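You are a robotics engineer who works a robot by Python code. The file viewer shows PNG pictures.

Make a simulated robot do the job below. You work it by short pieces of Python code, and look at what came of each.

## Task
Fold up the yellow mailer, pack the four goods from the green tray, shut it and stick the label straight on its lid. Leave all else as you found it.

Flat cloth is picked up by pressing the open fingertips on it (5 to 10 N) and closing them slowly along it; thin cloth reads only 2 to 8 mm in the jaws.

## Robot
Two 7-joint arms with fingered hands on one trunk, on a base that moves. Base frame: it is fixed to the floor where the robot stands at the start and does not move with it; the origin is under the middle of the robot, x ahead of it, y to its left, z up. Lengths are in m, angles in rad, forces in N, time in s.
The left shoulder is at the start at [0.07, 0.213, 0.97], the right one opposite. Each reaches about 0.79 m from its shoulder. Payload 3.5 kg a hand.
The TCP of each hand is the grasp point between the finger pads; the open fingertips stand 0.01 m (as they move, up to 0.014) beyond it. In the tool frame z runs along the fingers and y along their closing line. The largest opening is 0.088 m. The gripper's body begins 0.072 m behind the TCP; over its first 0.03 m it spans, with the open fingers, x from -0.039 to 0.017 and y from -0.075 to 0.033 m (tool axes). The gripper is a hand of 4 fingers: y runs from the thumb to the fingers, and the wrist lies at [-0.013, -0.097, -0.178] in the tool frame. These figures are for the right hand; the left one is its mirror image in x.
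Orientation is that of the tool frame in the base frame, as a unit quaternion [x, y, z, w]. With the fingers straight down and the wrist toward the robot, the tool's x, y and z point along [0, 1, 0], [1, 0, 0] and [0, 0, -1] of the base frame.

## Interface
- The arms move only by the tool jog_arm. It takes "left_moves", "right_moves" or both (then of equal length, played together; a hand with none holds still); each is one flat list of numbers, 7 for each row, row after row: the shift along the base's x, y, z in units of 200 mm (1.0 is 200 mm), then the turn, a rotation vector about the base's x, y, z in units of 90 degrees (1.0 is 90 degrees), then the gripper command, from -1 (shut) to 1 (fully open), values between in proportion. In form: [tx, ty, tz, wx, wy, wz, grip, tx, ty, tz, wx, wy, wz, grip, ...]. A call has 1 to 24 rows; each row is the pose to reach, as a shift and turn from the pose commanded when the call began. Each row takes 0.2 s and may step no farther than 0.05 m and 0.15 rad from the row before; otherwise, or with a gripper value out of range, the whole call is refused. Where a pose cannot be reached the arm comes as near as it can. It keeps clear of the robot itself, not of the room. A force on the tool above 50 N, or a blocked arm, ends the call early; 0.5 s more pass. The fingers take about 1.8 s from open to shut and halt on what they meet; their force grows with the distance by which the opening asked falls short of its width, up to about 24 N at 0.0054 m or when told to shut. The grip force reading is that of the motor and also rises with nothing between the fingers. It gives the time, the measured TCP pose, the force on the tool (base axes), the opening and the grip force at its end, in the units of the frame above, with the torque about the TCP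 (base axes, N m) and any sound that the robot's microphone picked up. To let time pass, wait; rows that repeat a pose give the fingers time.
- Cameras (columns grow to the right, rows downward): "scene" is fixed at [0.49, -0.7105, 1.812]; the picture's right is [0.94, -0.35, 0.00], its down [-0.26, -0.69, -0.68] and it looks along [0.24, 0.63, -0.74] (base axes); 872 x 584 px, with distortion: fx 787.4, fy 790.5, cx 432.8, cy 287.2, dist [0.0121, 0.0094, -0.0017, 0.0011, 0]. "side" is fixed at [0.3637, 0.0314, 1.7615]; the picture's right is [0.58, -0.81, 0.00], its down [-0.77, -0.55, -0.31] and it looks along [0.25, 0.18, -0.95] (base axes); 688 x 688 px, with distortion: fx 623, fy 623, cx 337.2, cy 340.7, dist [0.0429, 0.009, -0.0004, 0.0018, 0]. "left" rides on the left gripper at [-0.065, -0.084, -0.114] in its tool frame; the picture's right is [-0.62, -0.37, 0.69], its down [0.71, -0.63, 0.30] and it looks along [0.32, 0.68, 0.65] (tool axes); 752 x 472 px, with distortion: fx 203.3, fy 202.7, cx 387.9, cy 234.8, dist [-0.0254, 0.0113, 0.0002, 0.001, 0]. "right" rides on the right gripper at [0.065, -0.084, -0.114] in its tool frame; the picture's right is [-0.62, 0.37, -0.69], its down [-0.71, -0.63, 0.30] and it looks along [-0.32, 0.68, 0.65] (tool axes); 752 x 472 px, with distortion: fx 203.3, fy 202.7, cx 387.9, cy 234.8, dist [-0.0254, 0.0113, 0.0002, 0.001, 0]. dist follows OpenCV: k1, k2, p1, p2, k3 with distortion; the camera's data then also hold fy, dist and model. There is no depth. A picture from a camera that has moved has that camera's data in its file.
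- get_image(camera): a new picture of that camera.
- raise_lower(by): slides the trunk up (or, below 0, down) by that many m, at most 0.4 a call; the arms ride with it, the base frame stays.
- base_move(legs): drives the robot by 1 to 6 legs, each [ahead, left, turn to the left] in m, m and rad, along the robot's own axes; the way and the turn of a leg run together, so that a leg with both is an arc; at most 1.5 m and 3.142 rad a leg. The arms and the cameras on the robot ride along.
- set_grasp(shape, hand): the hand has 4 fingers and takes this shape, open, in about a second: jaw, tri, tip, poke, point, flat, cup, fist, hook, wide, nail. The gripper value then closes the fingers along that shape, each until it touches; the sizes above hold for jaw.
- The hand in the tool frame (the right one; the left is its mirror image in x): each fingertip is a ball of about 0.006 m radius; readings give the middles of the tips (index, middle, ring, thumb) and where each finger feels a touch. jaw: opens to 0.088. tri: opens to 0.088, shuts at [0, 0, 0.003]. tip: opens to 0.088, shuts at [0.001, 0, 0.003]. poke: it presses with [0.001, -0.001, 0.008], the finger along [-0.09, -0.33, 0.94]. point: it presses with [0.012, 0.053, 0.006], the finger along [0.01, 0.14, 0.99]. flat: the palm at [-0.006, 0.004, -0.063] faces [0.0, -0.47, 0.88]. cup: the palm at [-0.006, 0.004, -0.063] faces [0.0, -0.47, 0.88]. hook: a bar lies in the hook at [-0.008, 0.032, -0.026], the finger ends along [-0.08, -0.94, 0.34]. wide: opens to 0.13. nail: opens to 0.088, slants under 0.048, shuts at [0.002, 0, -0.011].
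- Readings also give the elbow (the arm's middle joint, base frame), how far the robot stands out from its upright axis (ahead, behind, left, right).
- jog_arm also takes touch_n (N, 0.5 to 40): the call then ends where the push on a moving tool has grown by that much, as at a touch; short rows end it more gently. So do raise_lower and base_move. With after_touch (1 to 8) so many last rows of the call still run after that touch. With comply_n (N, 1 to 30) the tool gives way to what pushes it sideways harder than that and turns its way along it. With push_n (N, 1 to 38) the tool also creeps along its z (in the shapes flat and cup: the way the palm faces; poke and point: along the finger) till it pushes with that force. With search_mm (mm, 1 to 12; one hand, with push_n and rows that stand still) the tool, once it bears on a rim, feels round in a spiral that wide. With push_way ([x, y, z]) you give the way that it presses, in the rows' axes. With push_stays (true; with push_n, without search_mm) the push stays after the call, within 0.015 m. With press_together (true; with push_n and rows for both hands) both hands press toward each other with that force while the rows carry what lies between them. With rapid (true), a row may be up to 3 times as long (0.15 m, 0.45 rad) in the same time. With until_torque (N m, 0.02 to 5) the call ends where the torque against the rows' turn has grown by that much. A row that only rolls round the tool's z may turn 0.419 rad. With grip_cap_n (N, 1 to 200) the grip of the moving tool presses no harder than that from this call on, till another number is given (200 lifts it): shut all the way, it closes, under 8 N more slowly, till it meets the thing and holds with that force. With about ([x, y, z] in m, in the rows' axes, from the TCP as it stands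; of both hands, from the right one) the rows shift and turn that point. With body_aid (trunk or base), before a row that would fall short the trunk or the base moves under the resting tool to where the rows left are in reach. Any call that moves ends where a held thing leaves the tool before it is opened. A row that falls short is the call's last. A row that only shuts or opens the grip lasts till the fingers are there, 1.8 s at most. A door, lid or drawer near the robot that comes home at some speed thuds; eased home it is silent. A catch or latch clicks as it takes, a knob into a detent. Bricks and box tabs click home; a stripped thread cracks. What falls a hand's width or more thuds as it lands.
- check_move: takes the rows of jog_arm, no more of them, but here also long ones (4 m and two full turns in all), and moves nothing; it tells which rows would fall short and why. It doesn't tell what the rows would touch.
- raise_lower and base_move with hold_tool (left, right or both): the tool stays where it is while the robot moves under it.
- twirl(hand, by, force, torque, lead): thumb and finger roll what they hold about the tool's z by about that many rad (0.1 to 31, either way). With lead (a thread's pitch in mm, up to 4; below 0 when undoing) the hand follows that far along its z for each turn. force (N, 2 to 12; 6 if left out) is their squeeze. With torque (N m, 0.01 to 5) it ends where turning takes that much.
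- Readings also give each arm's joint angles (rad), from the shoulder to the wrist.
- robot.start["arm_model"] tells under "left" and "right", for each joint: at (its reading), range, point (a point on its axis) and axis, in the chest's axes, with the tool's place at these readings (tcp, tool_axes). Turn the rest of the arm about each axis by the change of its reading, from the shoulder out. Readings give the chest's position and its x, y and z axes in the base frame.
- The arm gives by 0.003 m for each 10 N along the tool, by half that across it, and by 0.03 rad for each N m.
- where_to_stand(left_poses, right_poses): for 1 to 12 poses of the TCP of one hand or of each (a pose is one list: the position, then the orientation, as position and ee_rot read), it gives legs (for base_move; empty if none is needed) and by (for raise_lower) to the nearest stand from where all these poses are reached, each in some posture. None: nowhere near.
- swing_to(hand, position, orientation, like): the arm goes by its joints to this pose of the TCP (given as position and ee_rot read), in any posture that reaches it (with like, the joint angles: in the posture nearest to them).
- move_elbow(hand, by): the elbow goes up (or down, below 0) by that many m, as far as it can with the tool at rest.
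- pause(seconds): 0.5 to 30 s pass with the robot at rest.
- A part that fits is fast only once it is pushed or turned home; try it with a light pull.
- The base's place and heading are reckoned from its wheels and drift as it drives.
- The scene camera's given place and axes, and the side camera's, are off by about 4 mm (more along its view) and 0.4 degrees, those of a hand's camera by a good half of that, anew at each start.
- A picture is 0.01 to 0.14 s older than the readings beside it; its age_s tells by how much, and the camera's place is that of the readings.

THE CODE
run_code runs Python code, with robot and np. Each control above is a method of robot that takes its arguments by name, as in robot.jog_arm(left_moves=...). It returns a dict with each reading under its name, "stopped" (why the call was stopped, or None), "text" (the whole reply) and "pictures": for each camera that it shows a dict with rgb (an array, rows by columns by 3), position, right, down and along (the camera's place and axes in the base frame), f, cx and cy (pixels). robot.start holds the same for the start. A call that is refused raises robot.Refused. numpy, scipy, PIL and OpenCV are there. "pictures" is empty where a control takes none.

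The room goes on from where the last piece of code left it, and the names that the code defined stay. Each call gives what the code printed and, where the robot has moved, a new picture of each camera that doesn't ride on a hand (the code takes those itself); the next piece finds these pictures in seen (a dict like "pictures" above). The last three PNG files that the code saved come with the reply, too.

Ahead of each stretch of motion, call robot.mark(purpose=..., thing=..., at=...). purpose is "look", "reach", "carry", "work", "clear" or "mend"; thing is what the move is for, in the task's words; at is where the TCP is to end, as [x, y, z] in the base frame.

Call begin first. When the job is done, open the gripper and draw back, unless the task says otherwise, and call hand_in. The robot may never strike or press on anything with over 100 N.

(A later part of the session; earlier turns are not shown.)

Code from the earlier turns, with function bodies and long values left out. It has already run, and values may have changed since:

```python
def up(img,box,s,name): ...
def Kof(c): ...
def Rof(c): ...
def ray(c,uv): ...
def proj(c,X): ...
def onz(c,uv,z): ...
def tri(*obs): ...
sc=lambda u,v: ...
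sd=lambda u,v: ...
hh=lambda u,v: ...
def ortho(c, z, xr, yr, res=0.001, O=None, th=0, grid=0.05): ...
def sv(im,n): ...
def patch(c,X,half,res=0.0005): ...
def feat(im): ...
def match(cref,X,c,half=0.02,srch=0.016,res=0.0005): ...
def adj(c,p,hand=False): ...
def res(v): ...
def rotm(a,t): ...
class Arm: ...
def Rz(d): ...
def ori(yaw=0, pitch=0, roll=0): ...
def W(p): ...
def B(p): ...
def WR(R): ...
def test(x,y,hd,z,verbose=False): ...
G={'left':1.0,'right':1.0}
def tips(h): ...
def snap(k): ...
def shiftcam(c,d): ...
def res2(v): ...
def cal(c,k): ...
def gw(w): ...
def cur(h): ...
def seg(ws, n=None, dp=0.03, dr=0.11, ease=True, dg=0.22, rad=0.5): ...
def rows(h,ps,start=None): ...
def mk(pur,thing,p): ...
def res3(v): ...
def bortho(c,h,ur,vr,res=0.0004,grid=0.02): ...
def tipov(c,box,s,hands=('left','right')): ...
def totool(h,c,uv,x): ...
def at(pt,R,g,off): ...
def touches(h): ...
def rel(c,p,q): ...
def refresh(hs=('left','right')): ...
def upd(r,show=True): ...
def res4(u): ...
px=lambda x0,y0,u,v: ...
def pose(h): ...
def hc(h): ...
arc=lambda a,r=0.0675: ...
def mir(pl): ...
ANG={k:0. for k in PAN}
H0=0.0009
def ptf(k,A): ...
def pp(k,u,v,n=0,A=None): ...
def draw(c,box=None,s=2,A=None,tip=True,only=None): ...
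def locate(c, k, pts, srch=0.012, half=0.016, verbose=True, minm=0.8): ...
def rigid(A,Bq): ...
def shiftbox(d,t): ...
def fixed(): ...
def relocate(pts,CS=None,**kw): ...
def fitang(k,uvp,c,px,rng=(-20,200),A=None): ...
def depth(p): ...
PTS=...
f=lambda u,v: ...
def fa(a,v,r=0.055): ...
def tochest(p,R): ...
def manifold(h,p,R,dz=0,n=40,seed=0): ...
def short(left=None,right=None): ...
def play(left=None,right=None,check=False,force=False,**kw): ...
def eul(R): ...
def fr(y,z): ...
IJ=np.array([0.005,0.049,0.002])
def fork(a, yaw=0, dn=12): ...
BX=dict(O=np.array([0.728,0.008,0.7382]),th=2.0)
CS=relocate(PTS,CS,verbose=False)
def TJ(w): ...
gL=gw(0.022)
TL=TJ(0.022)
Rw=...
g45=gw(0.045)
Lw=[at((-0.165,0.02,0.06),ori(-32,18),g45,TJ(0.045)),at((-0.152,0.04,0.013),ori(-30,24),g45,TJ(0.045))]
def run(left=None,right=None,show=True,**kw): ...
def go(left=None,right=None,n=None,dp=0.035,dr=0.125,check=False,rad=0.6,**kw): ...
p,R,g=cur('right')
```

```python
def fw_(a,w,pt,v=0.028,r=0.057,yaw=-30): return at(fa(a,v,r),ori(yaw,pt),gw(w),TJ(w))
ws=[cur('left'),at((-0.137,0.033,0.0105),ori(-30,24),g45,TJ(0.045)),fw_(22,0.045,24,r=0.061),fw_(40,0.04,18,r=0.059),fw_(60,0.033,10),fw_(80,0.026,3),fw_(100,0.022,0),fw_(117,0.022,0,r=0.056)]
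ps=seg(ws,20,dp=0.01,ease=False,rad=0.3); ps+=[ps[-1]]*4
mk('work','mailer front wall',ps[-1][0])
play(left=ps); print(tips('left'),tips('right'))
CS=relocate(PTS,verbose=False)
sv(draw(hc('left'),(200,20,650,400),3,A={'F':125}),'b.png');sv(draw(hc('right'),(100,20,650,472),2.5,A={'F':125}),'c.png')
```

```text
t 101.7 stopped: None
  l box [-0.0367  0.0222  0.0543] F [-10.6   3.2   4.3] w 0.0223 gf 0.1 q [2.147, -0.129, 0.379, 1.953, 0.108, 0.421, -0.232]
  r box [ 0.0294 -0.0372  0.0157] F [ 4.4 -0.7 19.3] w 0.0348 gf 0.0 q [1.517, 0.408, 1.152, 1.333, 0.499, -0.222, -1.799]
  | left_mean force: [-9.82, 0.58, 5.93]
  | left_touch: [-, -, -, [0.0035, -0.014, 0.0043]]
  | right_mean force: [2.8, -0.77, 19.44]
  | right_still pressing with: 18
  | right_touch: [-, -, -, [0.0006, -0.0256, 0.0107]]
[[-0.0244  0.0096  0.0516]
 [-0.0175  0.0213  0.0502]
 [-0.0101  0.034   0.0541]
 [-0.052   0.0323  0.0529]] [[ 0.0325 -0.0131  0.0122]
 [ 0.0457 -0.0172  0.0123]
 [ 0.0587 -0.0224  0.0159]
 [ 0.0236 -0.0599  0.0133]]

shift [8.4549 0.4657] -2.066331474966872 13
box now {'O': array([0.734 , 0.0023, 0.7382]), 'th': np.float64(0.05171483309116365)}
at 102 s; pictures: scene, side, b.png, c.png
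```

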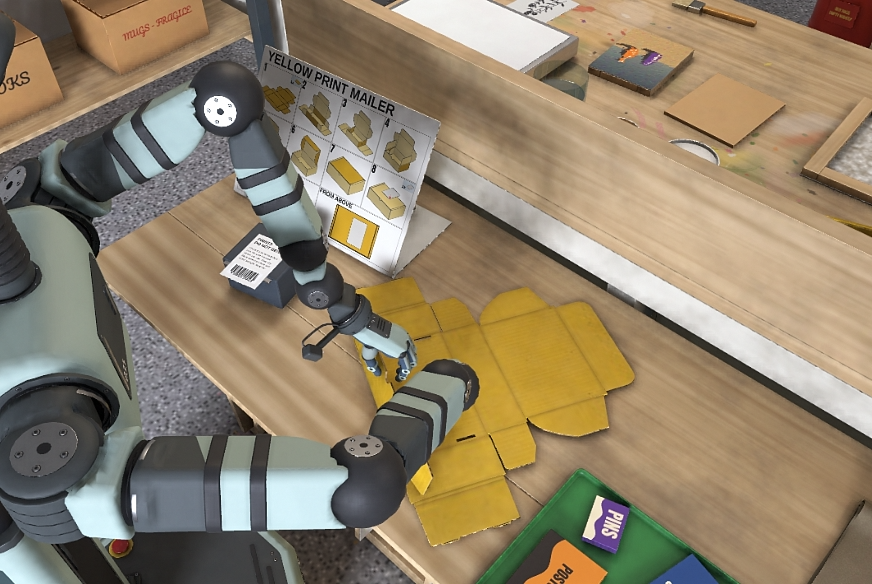

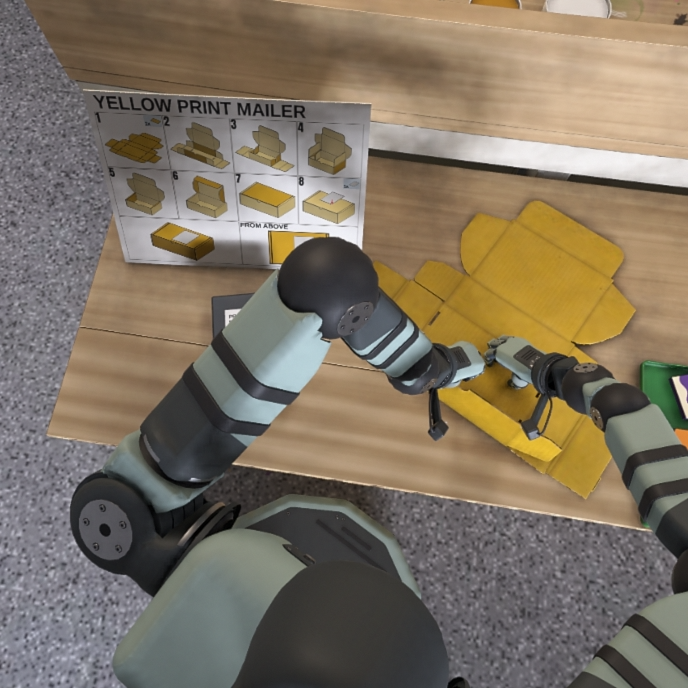

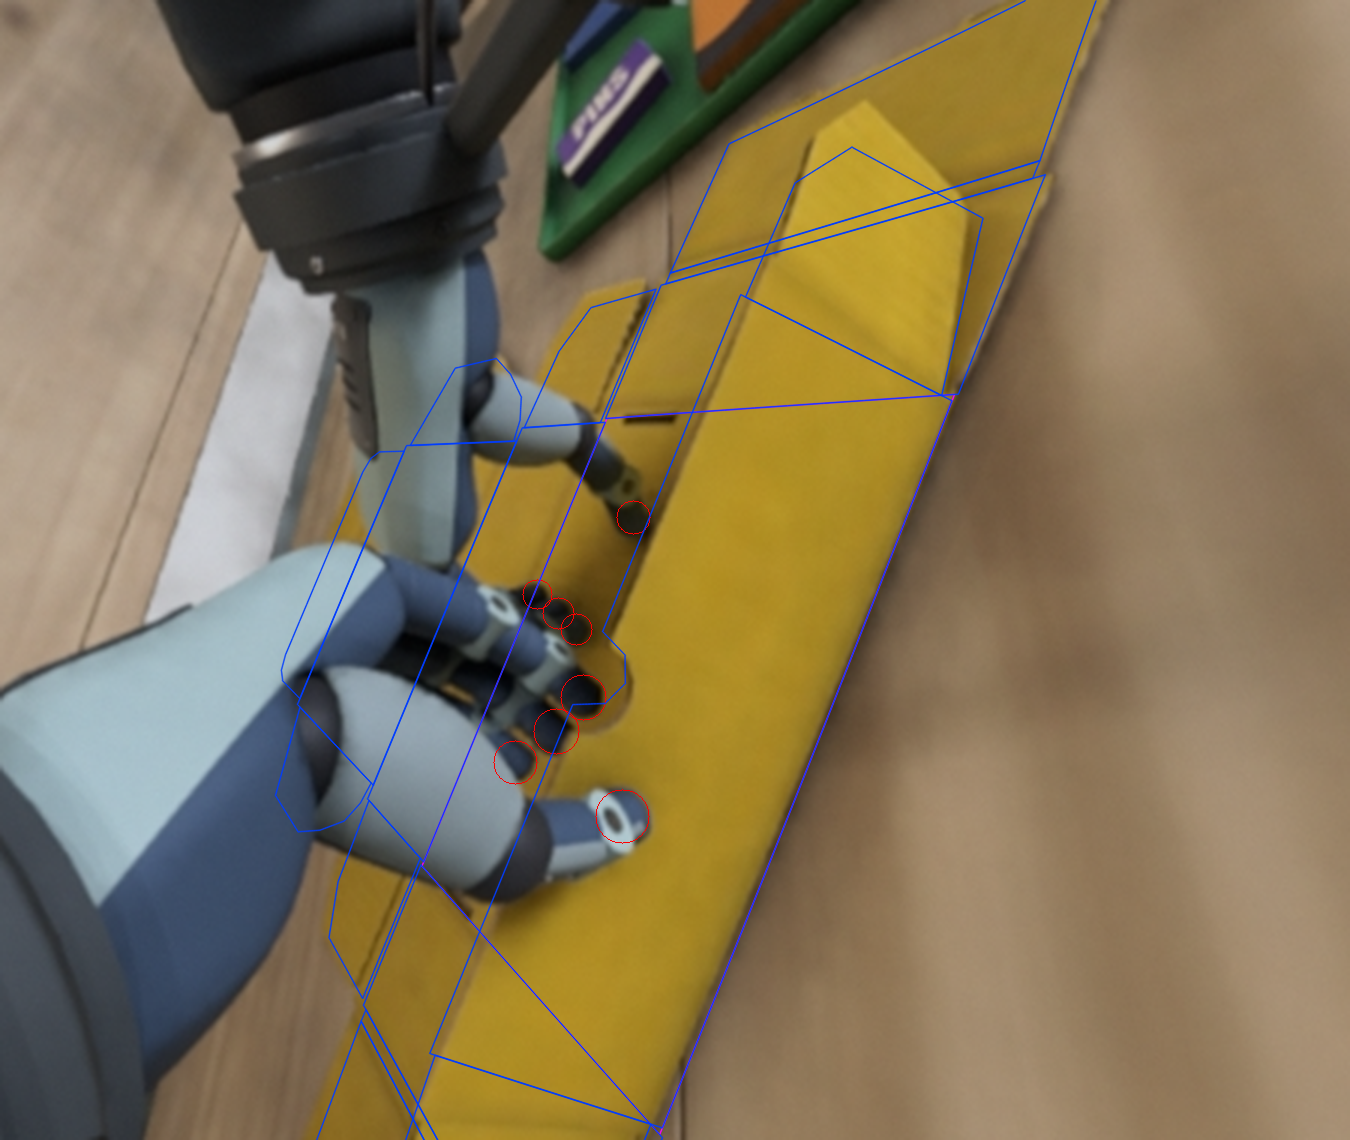

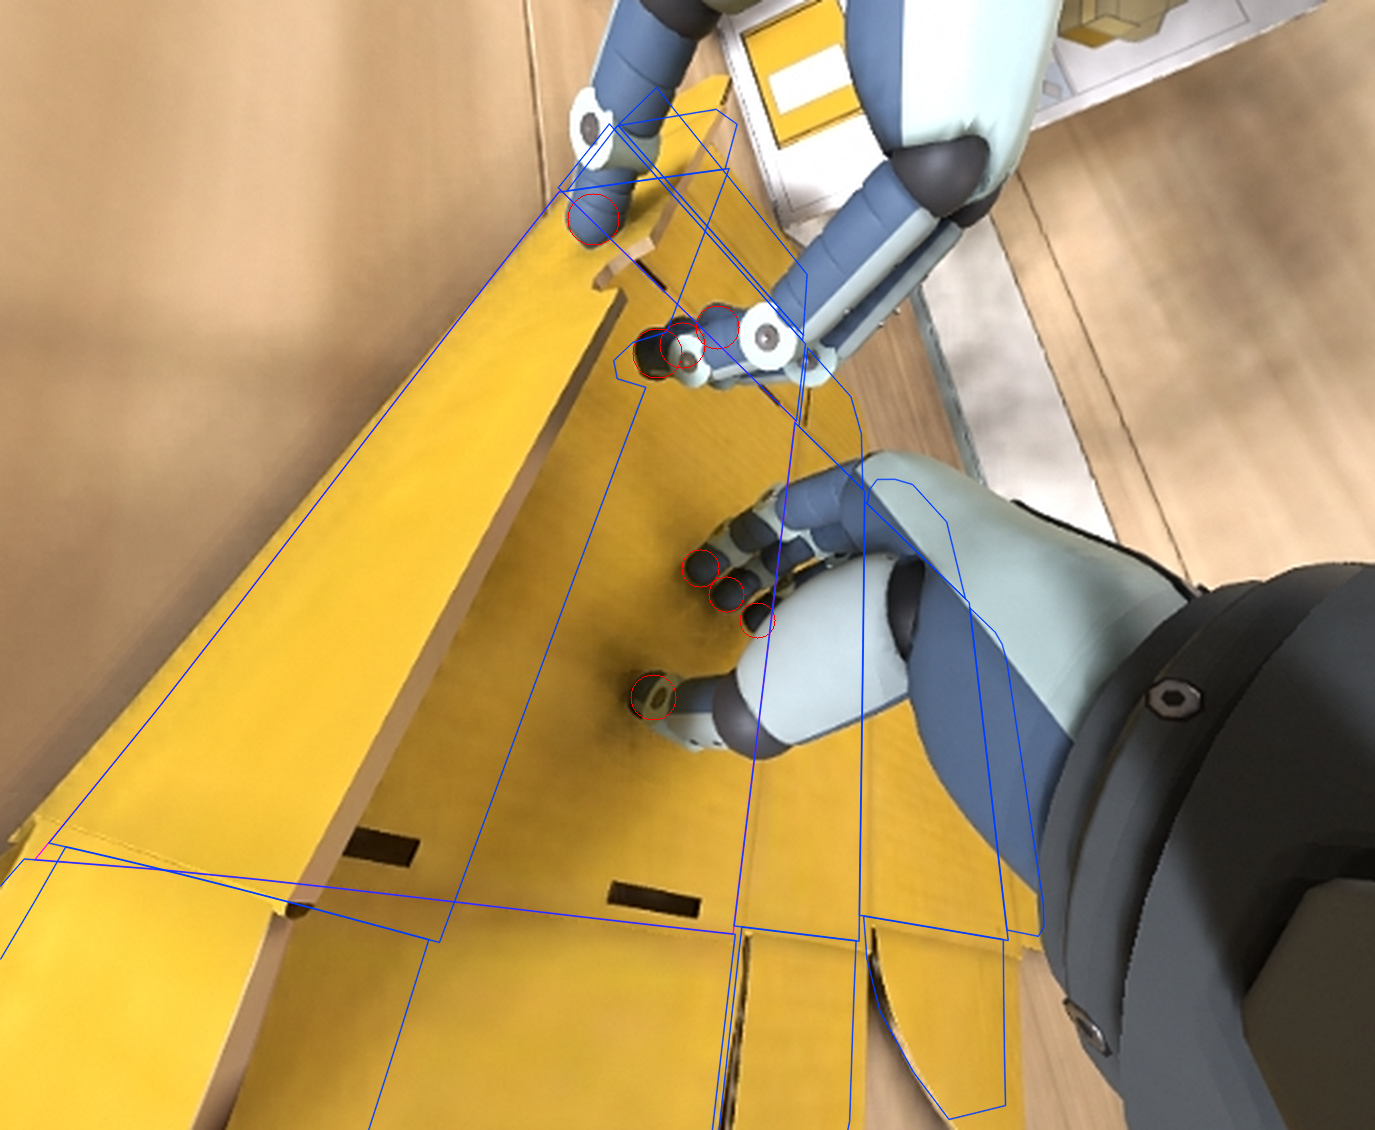

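```python
cl,cr=hc('left'),hc('right'); fl=lambda u,v:(200+u/3-.5,20+v/3-.5); fr_=lambda u,v:(100+u/2.5-.5,20+v/2.5-.5)
def T2(*o):
    X,e=tri(*o); return B(X),e
print('notchR',T2((cl,fl(610,628)),(cr,fr_(620,293))))
print('topR',T2((cl,fl(765,250)),(cr,fr_(290,908))))
print('hingeR',T2((cl,fl(950,395)),(cr,fr_(35,818))))
print('slotRB',T2((cl,fl(650,418)),(cr,fr_(655,899))))
print('earcut',T2((cl,fl(643,282)),(CS['scene'],(506,470))))
sv(draw(CS['scene'],(330,260,660,570),4,A={'F':110}),'a.png');sv(draw(CS['side'],(330,180,660,520),4,A={'F':110}),'b.png')
```

```text
notchR (array([-0.0519, -0.0104,  0.0707]), [0.0003, 0.0003])
topR (array([-0.054 , -0.1056,  0.0725]), [0.0006, 0.0006])
hingeR (array([-0.0765, -0.1068,  0.0084]), [0.0, 0.0])
slotRB (array([ 0.0364, -0.1058,  0.008 ]), [0.0003, 0.0003])
earcut (array([ 0.0768, -0.1788,  0.0077]), [0.0019, 0.0019])
at 102 s; pictures: a.png, b.png
```

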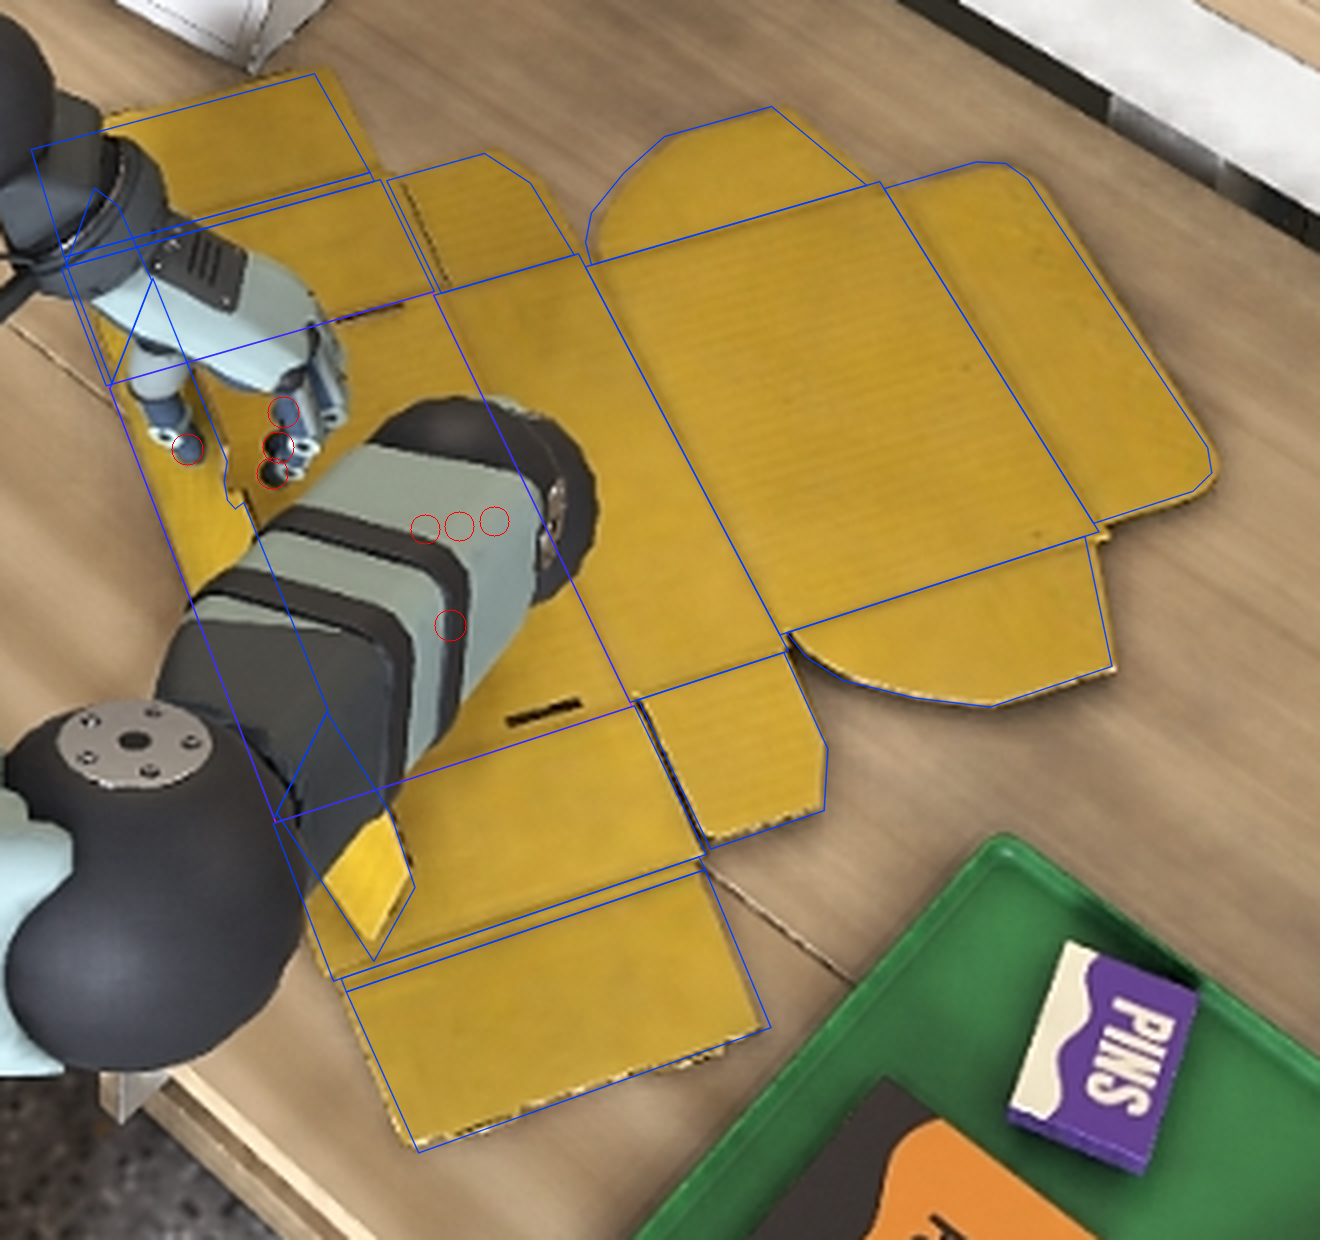

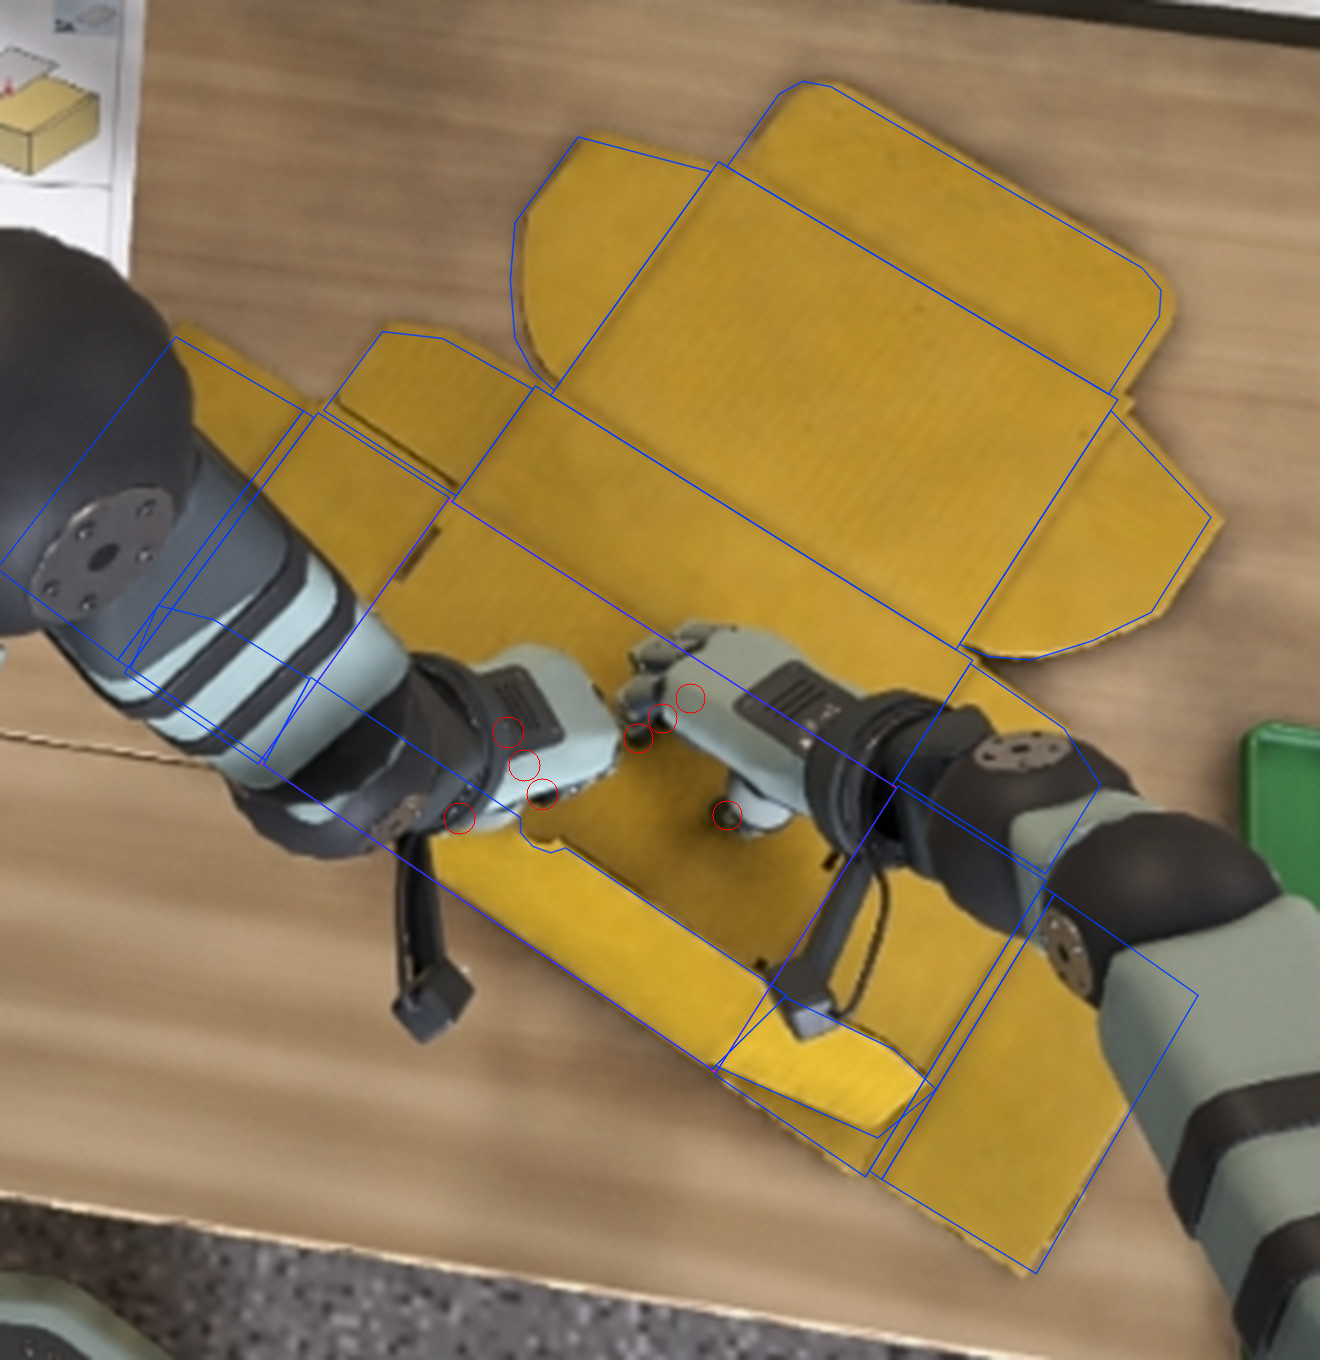

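```python
ws=[cur('left'),fw_(88,0.022,0),fw_(68,0.03,3,r=0.058),fw_(52,0.04,6,r=0.06)]
ps=seg(ws,7,rad=0.2); ps+=[ps[-1]]*2
mk('work','mailer front wall',ps[-1][0])
play(left=ps); print(tips('left'),tips('right'))
CS=relocate(PTS,verbose=False)
sv(draw(hc('right'),(0,20,650,472),2.2,A={'F':70}),'c.png');sv(draw(CS['side'],(330,180,660,520),4,A={'F':70}),'b.png')
```

```text
t 104.9 stopped: None
  l box [-0.0844  0.0142  0.0507] F [-0.5  0.2  0.4] w 0.0399 gf 0.0 q [2.128, -0.141, 0.386, 2.135, 0.068, 0.737, -0.269]
  r box [ 0.0221 -0.0359  0.0126] F [ 1.8  0.5 19.5] w 0.0351 gf 0.0 q [1.513, 0.408, 1.15, 1.333, 0.497, -0.222, -1.798]
  | left_mean force: [-0.43, -0.03, -0.22]
  | left_touch: [-, -, -, [0.0018, -0.0256, -0.0117]]
  | right_mean force: [2.92, 0.83, 18.95]
  | right_still pressing with: 18
  | right_touch: [-, -, -, [0.0041, -0.028, 0.0098]]
[[-0.0648 -0.0042  0.0505]
 [-0.0577  0.0084  0.0513]
 [-0.0505  0.0212  0.054 ]
 [-0.1077  0.0278  0.0448]] [[ 0.0249 -0.0122  0.0094]
 [ 0.0377 -0.0152  0.0091]
 [ 0.051  -0.02    0.0126]
 [ 0.0149 -0.0582  0.01  ]]

shift [2.2178 3.3219] -1.5388506616897308 14
box now {'O': array([0.7362, 0.0056, 0.7382]), 'th': np.float64(-1.4871358285985672)}
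at 105 s; pictures: scene, side, c.png, b.png
```

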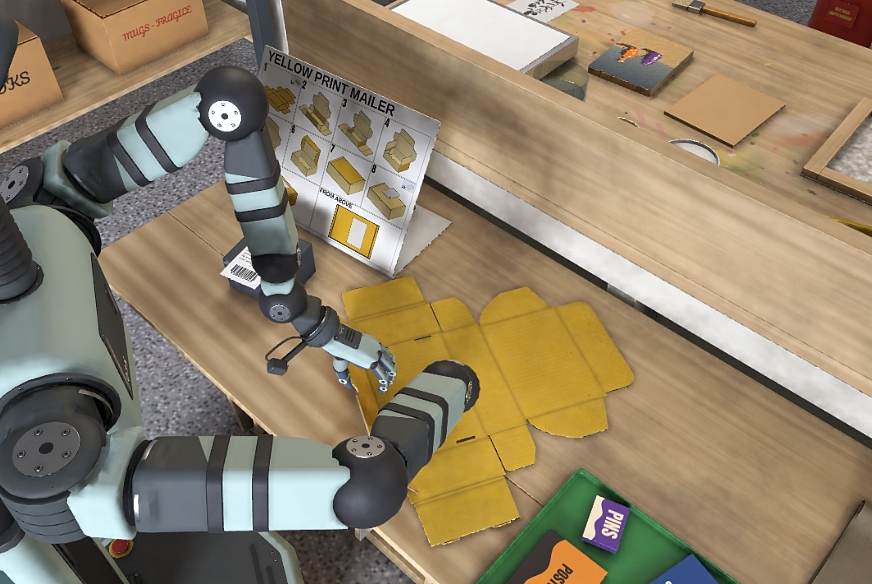

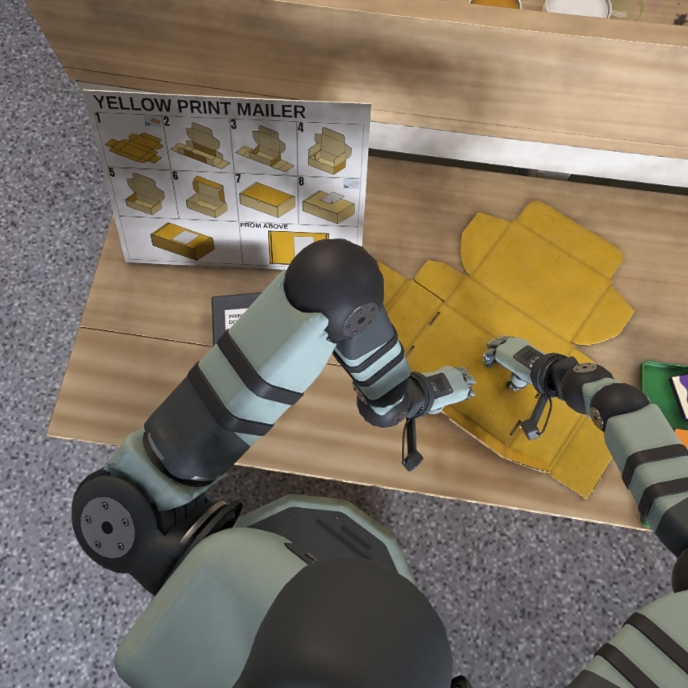

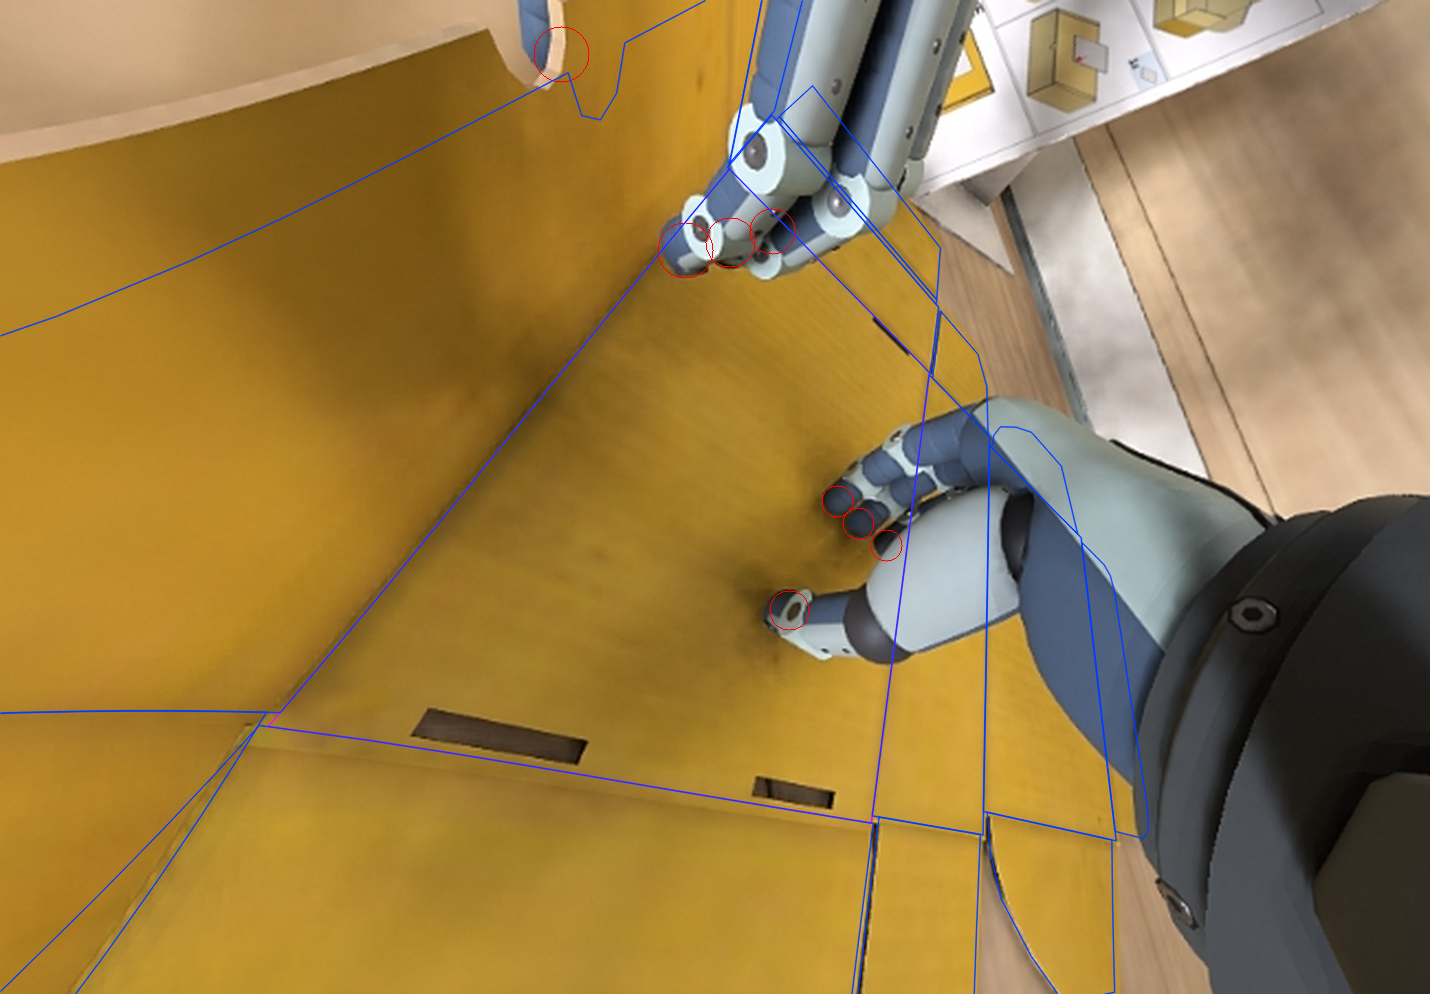

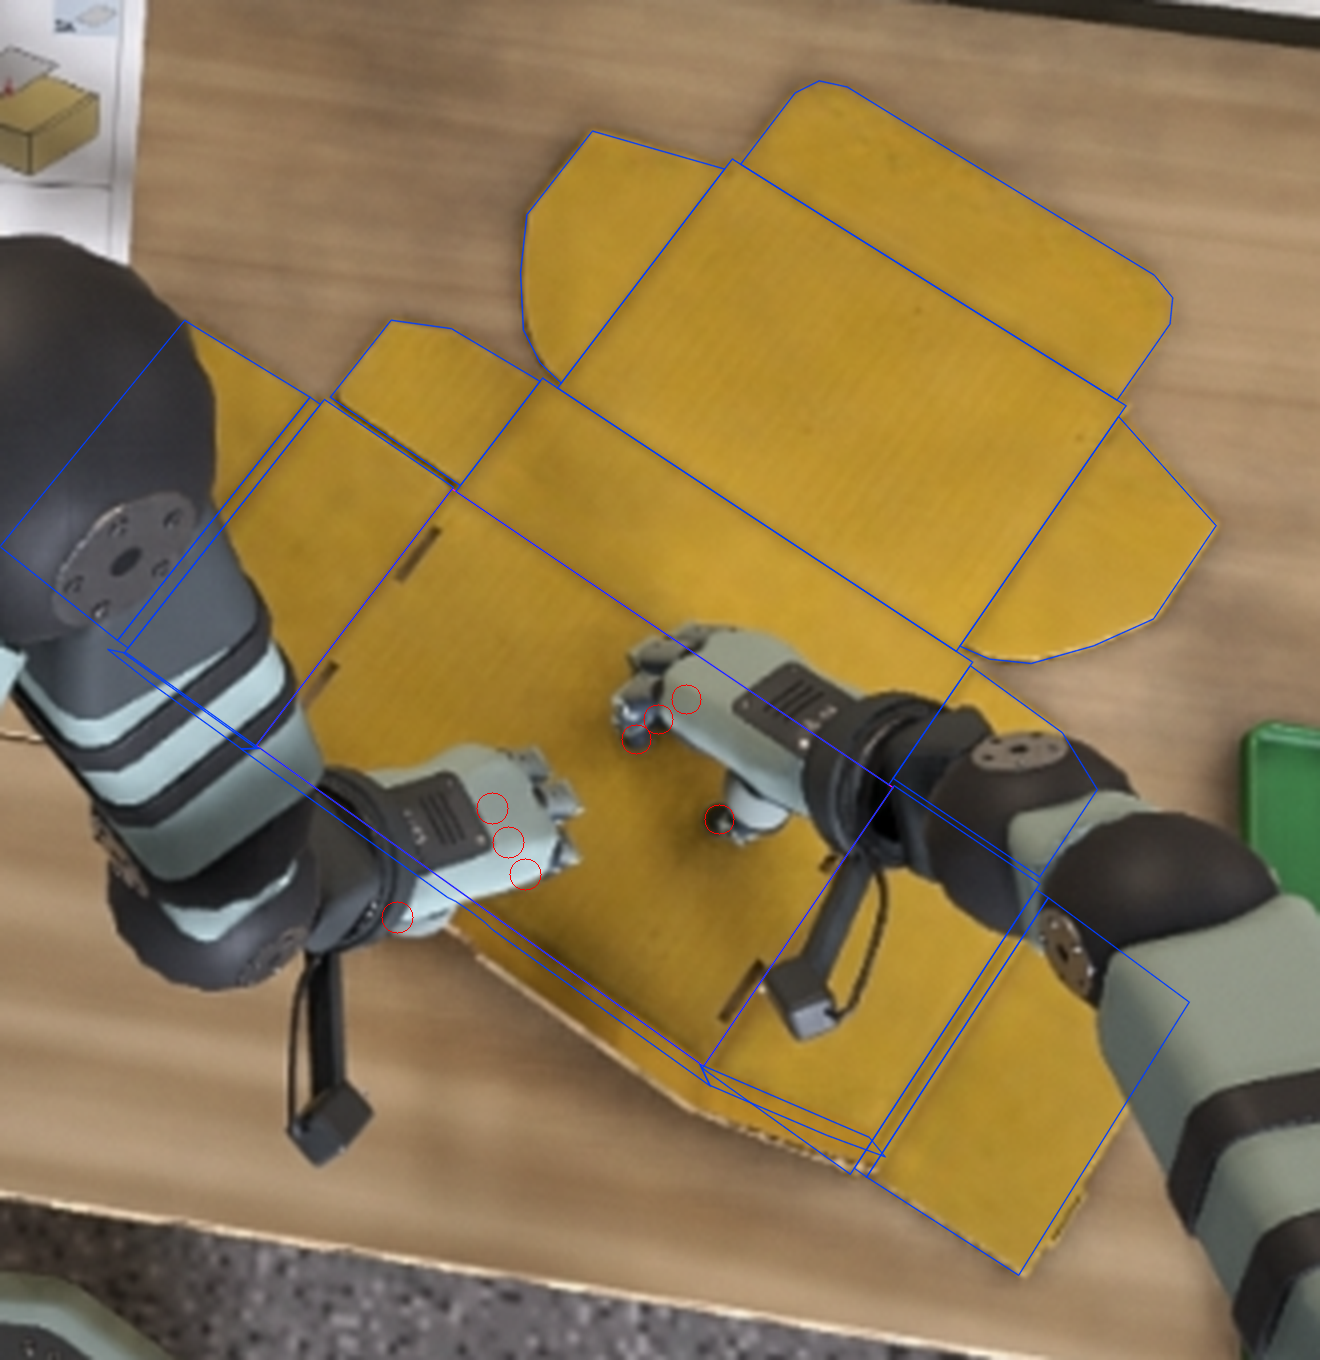

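```python
ANG['F']=59
def fk2(lam,gam,yaw=0):
    l,g_=np.radians([lam,gam]); b=np.array([np.sin(l),0,-np.cos(l)]); v=np.array([0,1,0.])
    R=fr(np.cos(g_)*b+np.sin(g_)*v,np.cos(g_)*v-np.sin(g_)*b); return rotm(b,np.radians(yaw))@R
BN=dict(O=np.array([0.675,-0.008,0.7382]),th=0.0)
def fromN(w,Bn=None):
    Bn=Bn or BN; p,R,g=w; return B(Bn['O']+Rz(Bn['th'])@np.array(p)),Rz(Bn['th']-BX['th'])@R,g
pin=pp('F',-.124,.038); print(pin)
Lw=[(pin,ori(0,20),gw(0.03))]
pre=fromN(at((0.195,-0.205,0.034),fk2(0,-10,15),1,IJ)); print(pre[0],pre[1])
Rw=[((0.03,-0.05,0.06),ori(72,5),0.0),((0.06,-0.15,0.12),fk2(100,35,15),0.6),pre]
go(left=Lw,right=Rw,check=True)
lift=[(pin,ori(0,20),-1),fromN((pin+[0.003,0,0.04],ori(0,16),-1)),fromN((pin+[0.028,0,0.122],ori(0,8,-6),-1))]
print(short(left=seg([cur('left')]+Lw+lift,20)))
print(ori(0,8,-6))
```

```text
[-0.0998  0.038   0.0438]
[ 0.1361 -0.2075  0.0826] [[ 0.9723 -0.0406  0.2301]
 [-0.2337 -0.1688  0.9575]
 [ 0.     -0.9848 -0.1736]]
39 rows right hand would fall short: row 9, 10, 11, 12, 13, 14, 15, 16, 17, 18 (row 9: the arm is stretched; short by 0.009 m and 0.122 rad; another posture of the arm reaches the last pose; with body_aid the robot looks for a place from which the rows are in reach)
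left hand would fall short: row 12, 13, 14, 15, 16 (row 12: joint 2, 5 at its end (1 is at the shoulder); short by 0.011 m and 0.035 rad; another posture of the arm reaches the last pose; with body_aid the robot looks for a place from which the rows are in reach)
[[ 0.      0.9903  0.1392]
 [ 0.9945  0.0145 -0.1035]
 [-0.1045  0.1384 -0.9848]]
at 105 s; pictures: scene, side
```

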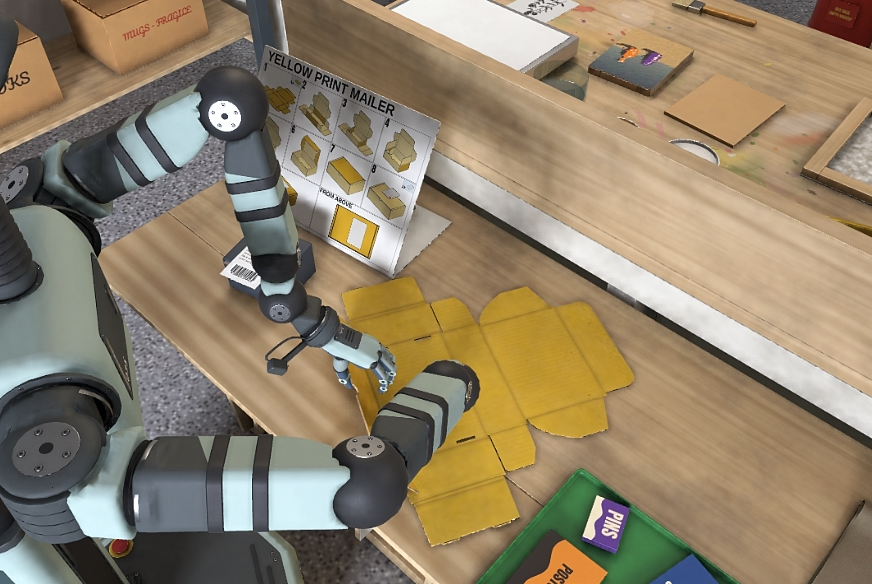

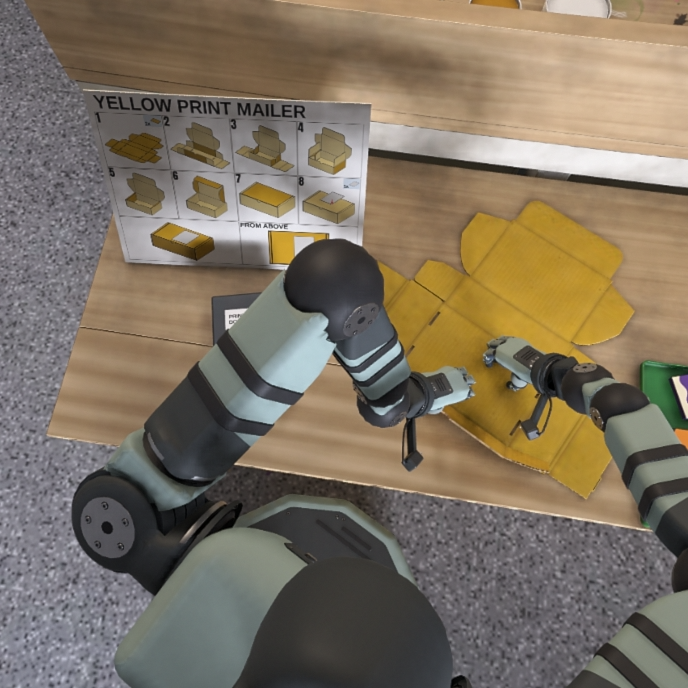

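```python
import inspect
CS=fixed()
sv(draw(CS['side'],s=1.6),'a.png'); sv(draw(CS['scene'],s=1.5),'b.png')
```

```text
at 105 s; pictures: a.png, b.png
```

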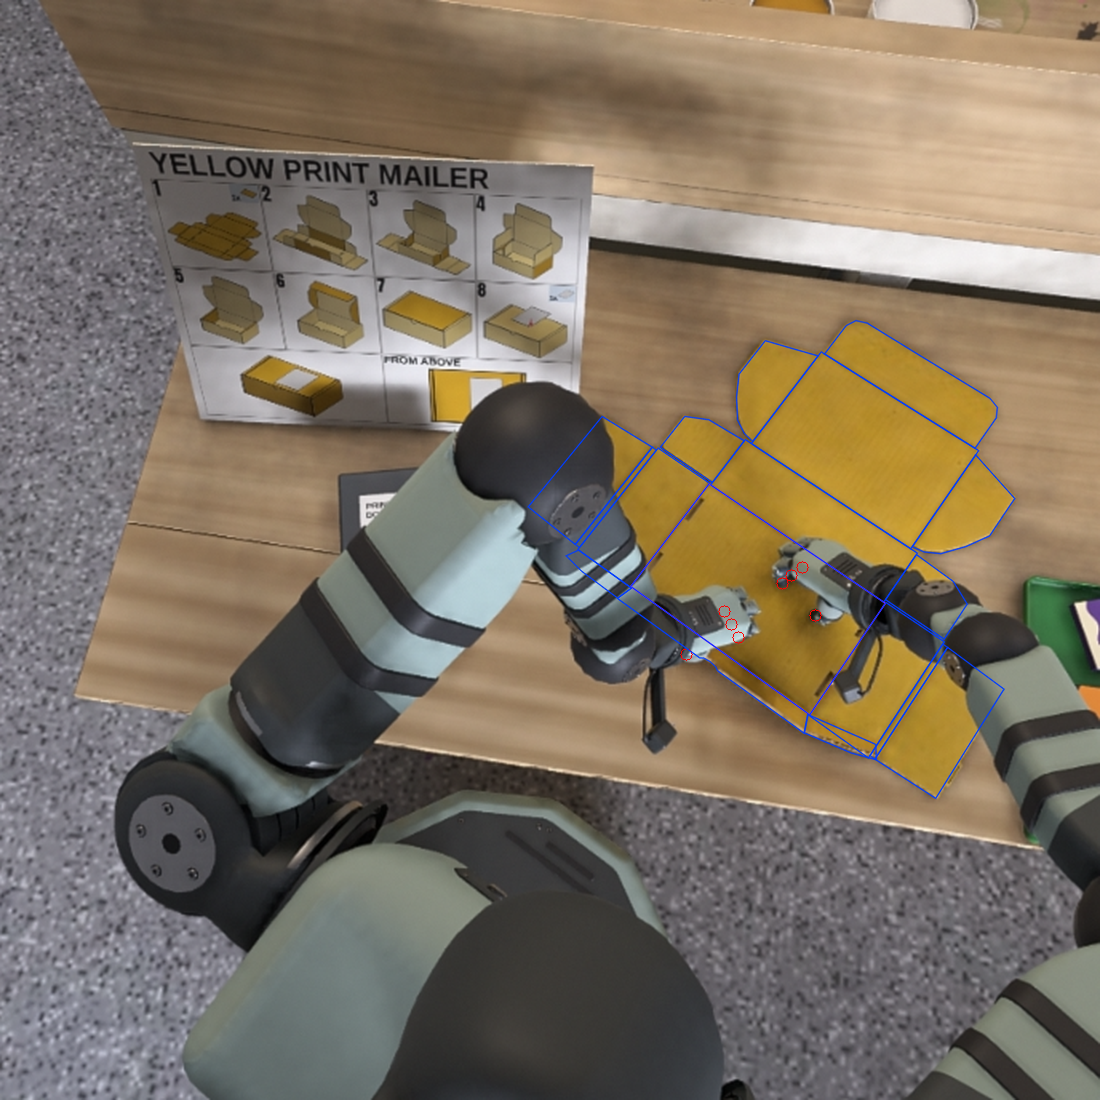

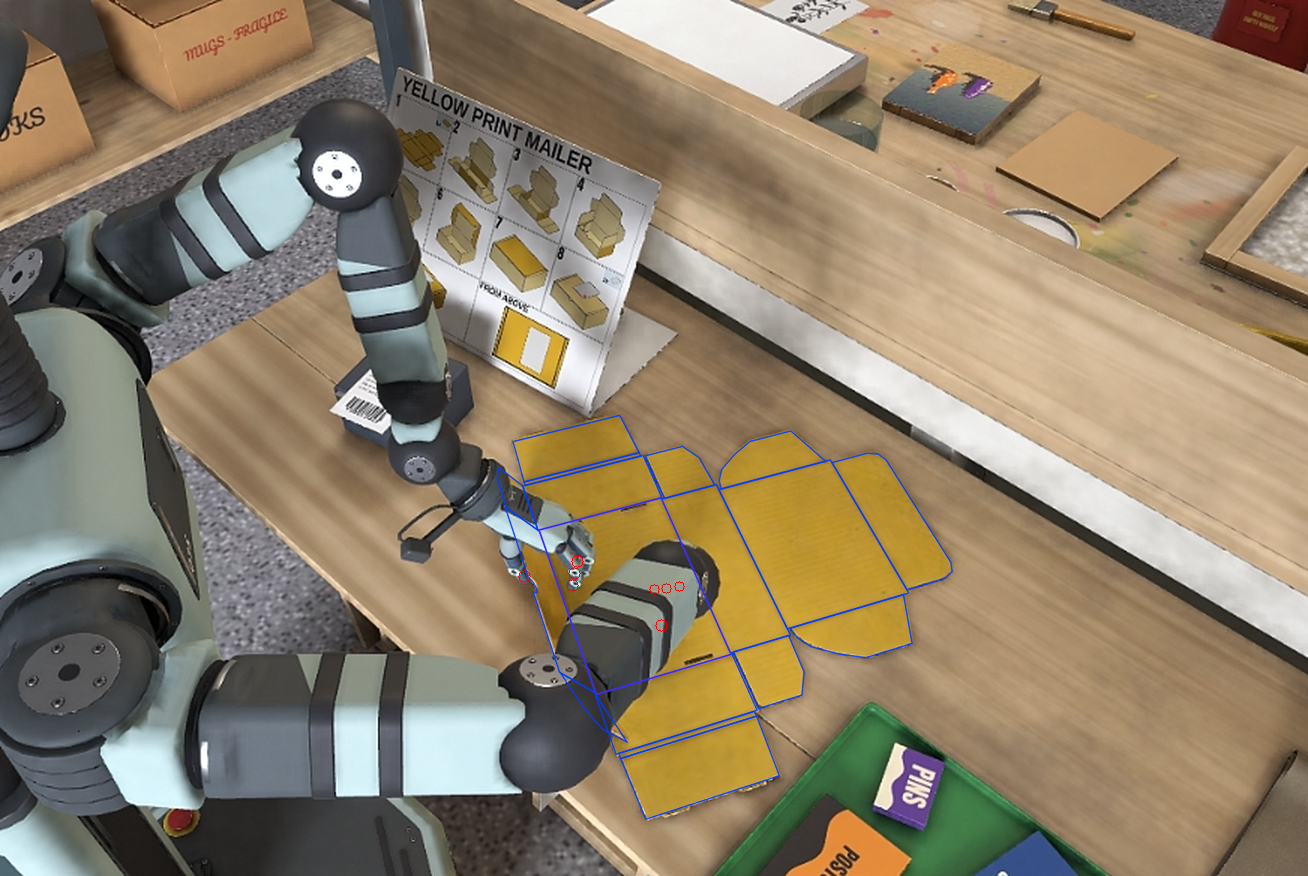

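```python
print(BN,H0)
def ba(th,v,r,n=0.008):
    t=np.radians(th); return np.array([0.074+r*np.cos(t)+n*np.sin(t),v,H0+r*np.sin(t)-n*np.cos(t)])
def mkN(x,y,th): return {'O':np.array([x,y,0.7382]),'th':th}
def rseq(yaw0=15):
    s=[at((0.195,-0.20,0.026),fk2(0,-10,yaw0),1,IJ), at((0.188,-0.098,0.022),fk2(3,-10,yaw0),1,IJ)]
    for th,gam,yw in((30,-5,10),(60,10,5),(90,30,0),(125,62,0),(153,90,0)):
        s.append(at(ba(th,-0.098,0.113),fk2(th,gam,yw),1,IJ))
    return s
def lseq(vp=0.045,lift=0.12,yaw=-8,p1=0,yp=-30):
    pin=pp('F',-.124,vp)
    up_=pin+[0.028,0,lift]
    return [(up_,ori(yaw,p1,0),-1),(pin,ori(yaw,15),-1),(np.array([-0.03,-0.02,0.012]),ori(yp,20),-1),(np.array([-0.16,0.16,0.08]),ori(yp,25),-1)]
for N in (mkN(.675,-.008,0),mkN(.68,0,-6),mkN(.68,0.005,-12),mkN(.69,0.005,-10),mkN(.70,0.005,-10)):
    print('==',N)
    R_=[(np.array([0.02,-0.06,0.07]),ori(72,10),0)]+[fromN(w,N) for w in [(np.array([0.12,-0.17,0.11]),fork(45,20,25),1)]+rseq()]
    print('R',short(right=R_))
    pin=pp('F',-.124,0.045)
    L_=[(pin,ori(-8,15),-1)]+[fromN(w,N) for w in lseq()]
    print('L',short(left=L_,right=R_[:3]))
```

```text
{'O': array([ 0.675 , -0.008 ,  0.7382]), 'th': 0.0} 0.0009
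== {'O': array([ 0.675 , -0.008 ,  0.7382]), 'th': 0}
R None
L left hand would fall short: row 3, 4, 5 (row 3: the arm would meet the robot's body; short by 0.041 m and 0.087 rad; the last pose is in reach with the trunk moved by 0.05 m; with body_aid the robot looks for a place from which the rows are in reach)
== {'O': array([0.68  , 0.    , 0.7382]), 'th': -6}
R right hand would fall short: row 4, 5 (row 4: joint 4, 7 at its end (1 is at the shoulder); short by 0.093 m and 0.07 rad; another posture of the arm reaches the last pose; with body_aid the robot looks for a place from which the rows are in reach)
L left hand would fall short: row 3, 4, 5 (row 3: the arm would meet the robot's body; short by 0.01 m and 0.017 rad; the last pose is in reach with the trunk moved by 0.05 m; with body_aid the robot looks for a place from which the rows are in reach)
== {'O': array([0.68  , 0.005 , 0.7382]), 'th': -12}
R right hand would fall short: row 3, 4, 5 (row 3: joint 5, 7 at its end (1 is at the shoulder); short by 0.011 m and 0.803 rad; another posture of the arm reaches the last pose; with body_aid the robot looks for a place from which the rows are in reach)
L left hand would fall short: row 4 (row 4: the arm would meet the robot's body; short by 0.089 m and 0.349 rad; another posture of the arm reaches the last pose; with body_aid the robot looks for a place from which the rows are in reach)
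right hand would fall short: row 3, 4, 5 (row 3: joint 5, 7 at its end (1 is at the shoulder); short by 0.011 m and 0.803 rad; another posture of the arm reaches the last pose; with body_aid the robot looks for a place from which the rows are in reach)
== {'O': array([0.69  , 0.005 , 0.7382]), 'th': -10}
R right hand would fall short: row 3, 4, 5 (row 3: joint 5, 7 at its end (1 is at the shoulder); short by 0.007 m and 0.646 rad; another posture of the arm reaches the last pose; with body_aid the robot looks for a place from which the rows are in reach)
L left hand would fall short: row 4 (row 4: the arm would meet the robot's body; short by 0.077 m and 0.297 rad; another posture of the arm reaches the last pose; with body_aid the robot looks for a place from which the rows are in reach)
right hand would fall short: row 3, 4, 5 (row 3: joint 5, 7 at its end (1 is at the shoulder); short by 0.007 m and 0.646 rad; another posture of the arm reaches the last pose; with body_aid the robot looks for a place from which the rows are in reach)
== {'O': array([0.7   , 0.005 , 0.7382]), 'th': -10}
R None
L None
at 105 s; pictures: scene, side
```

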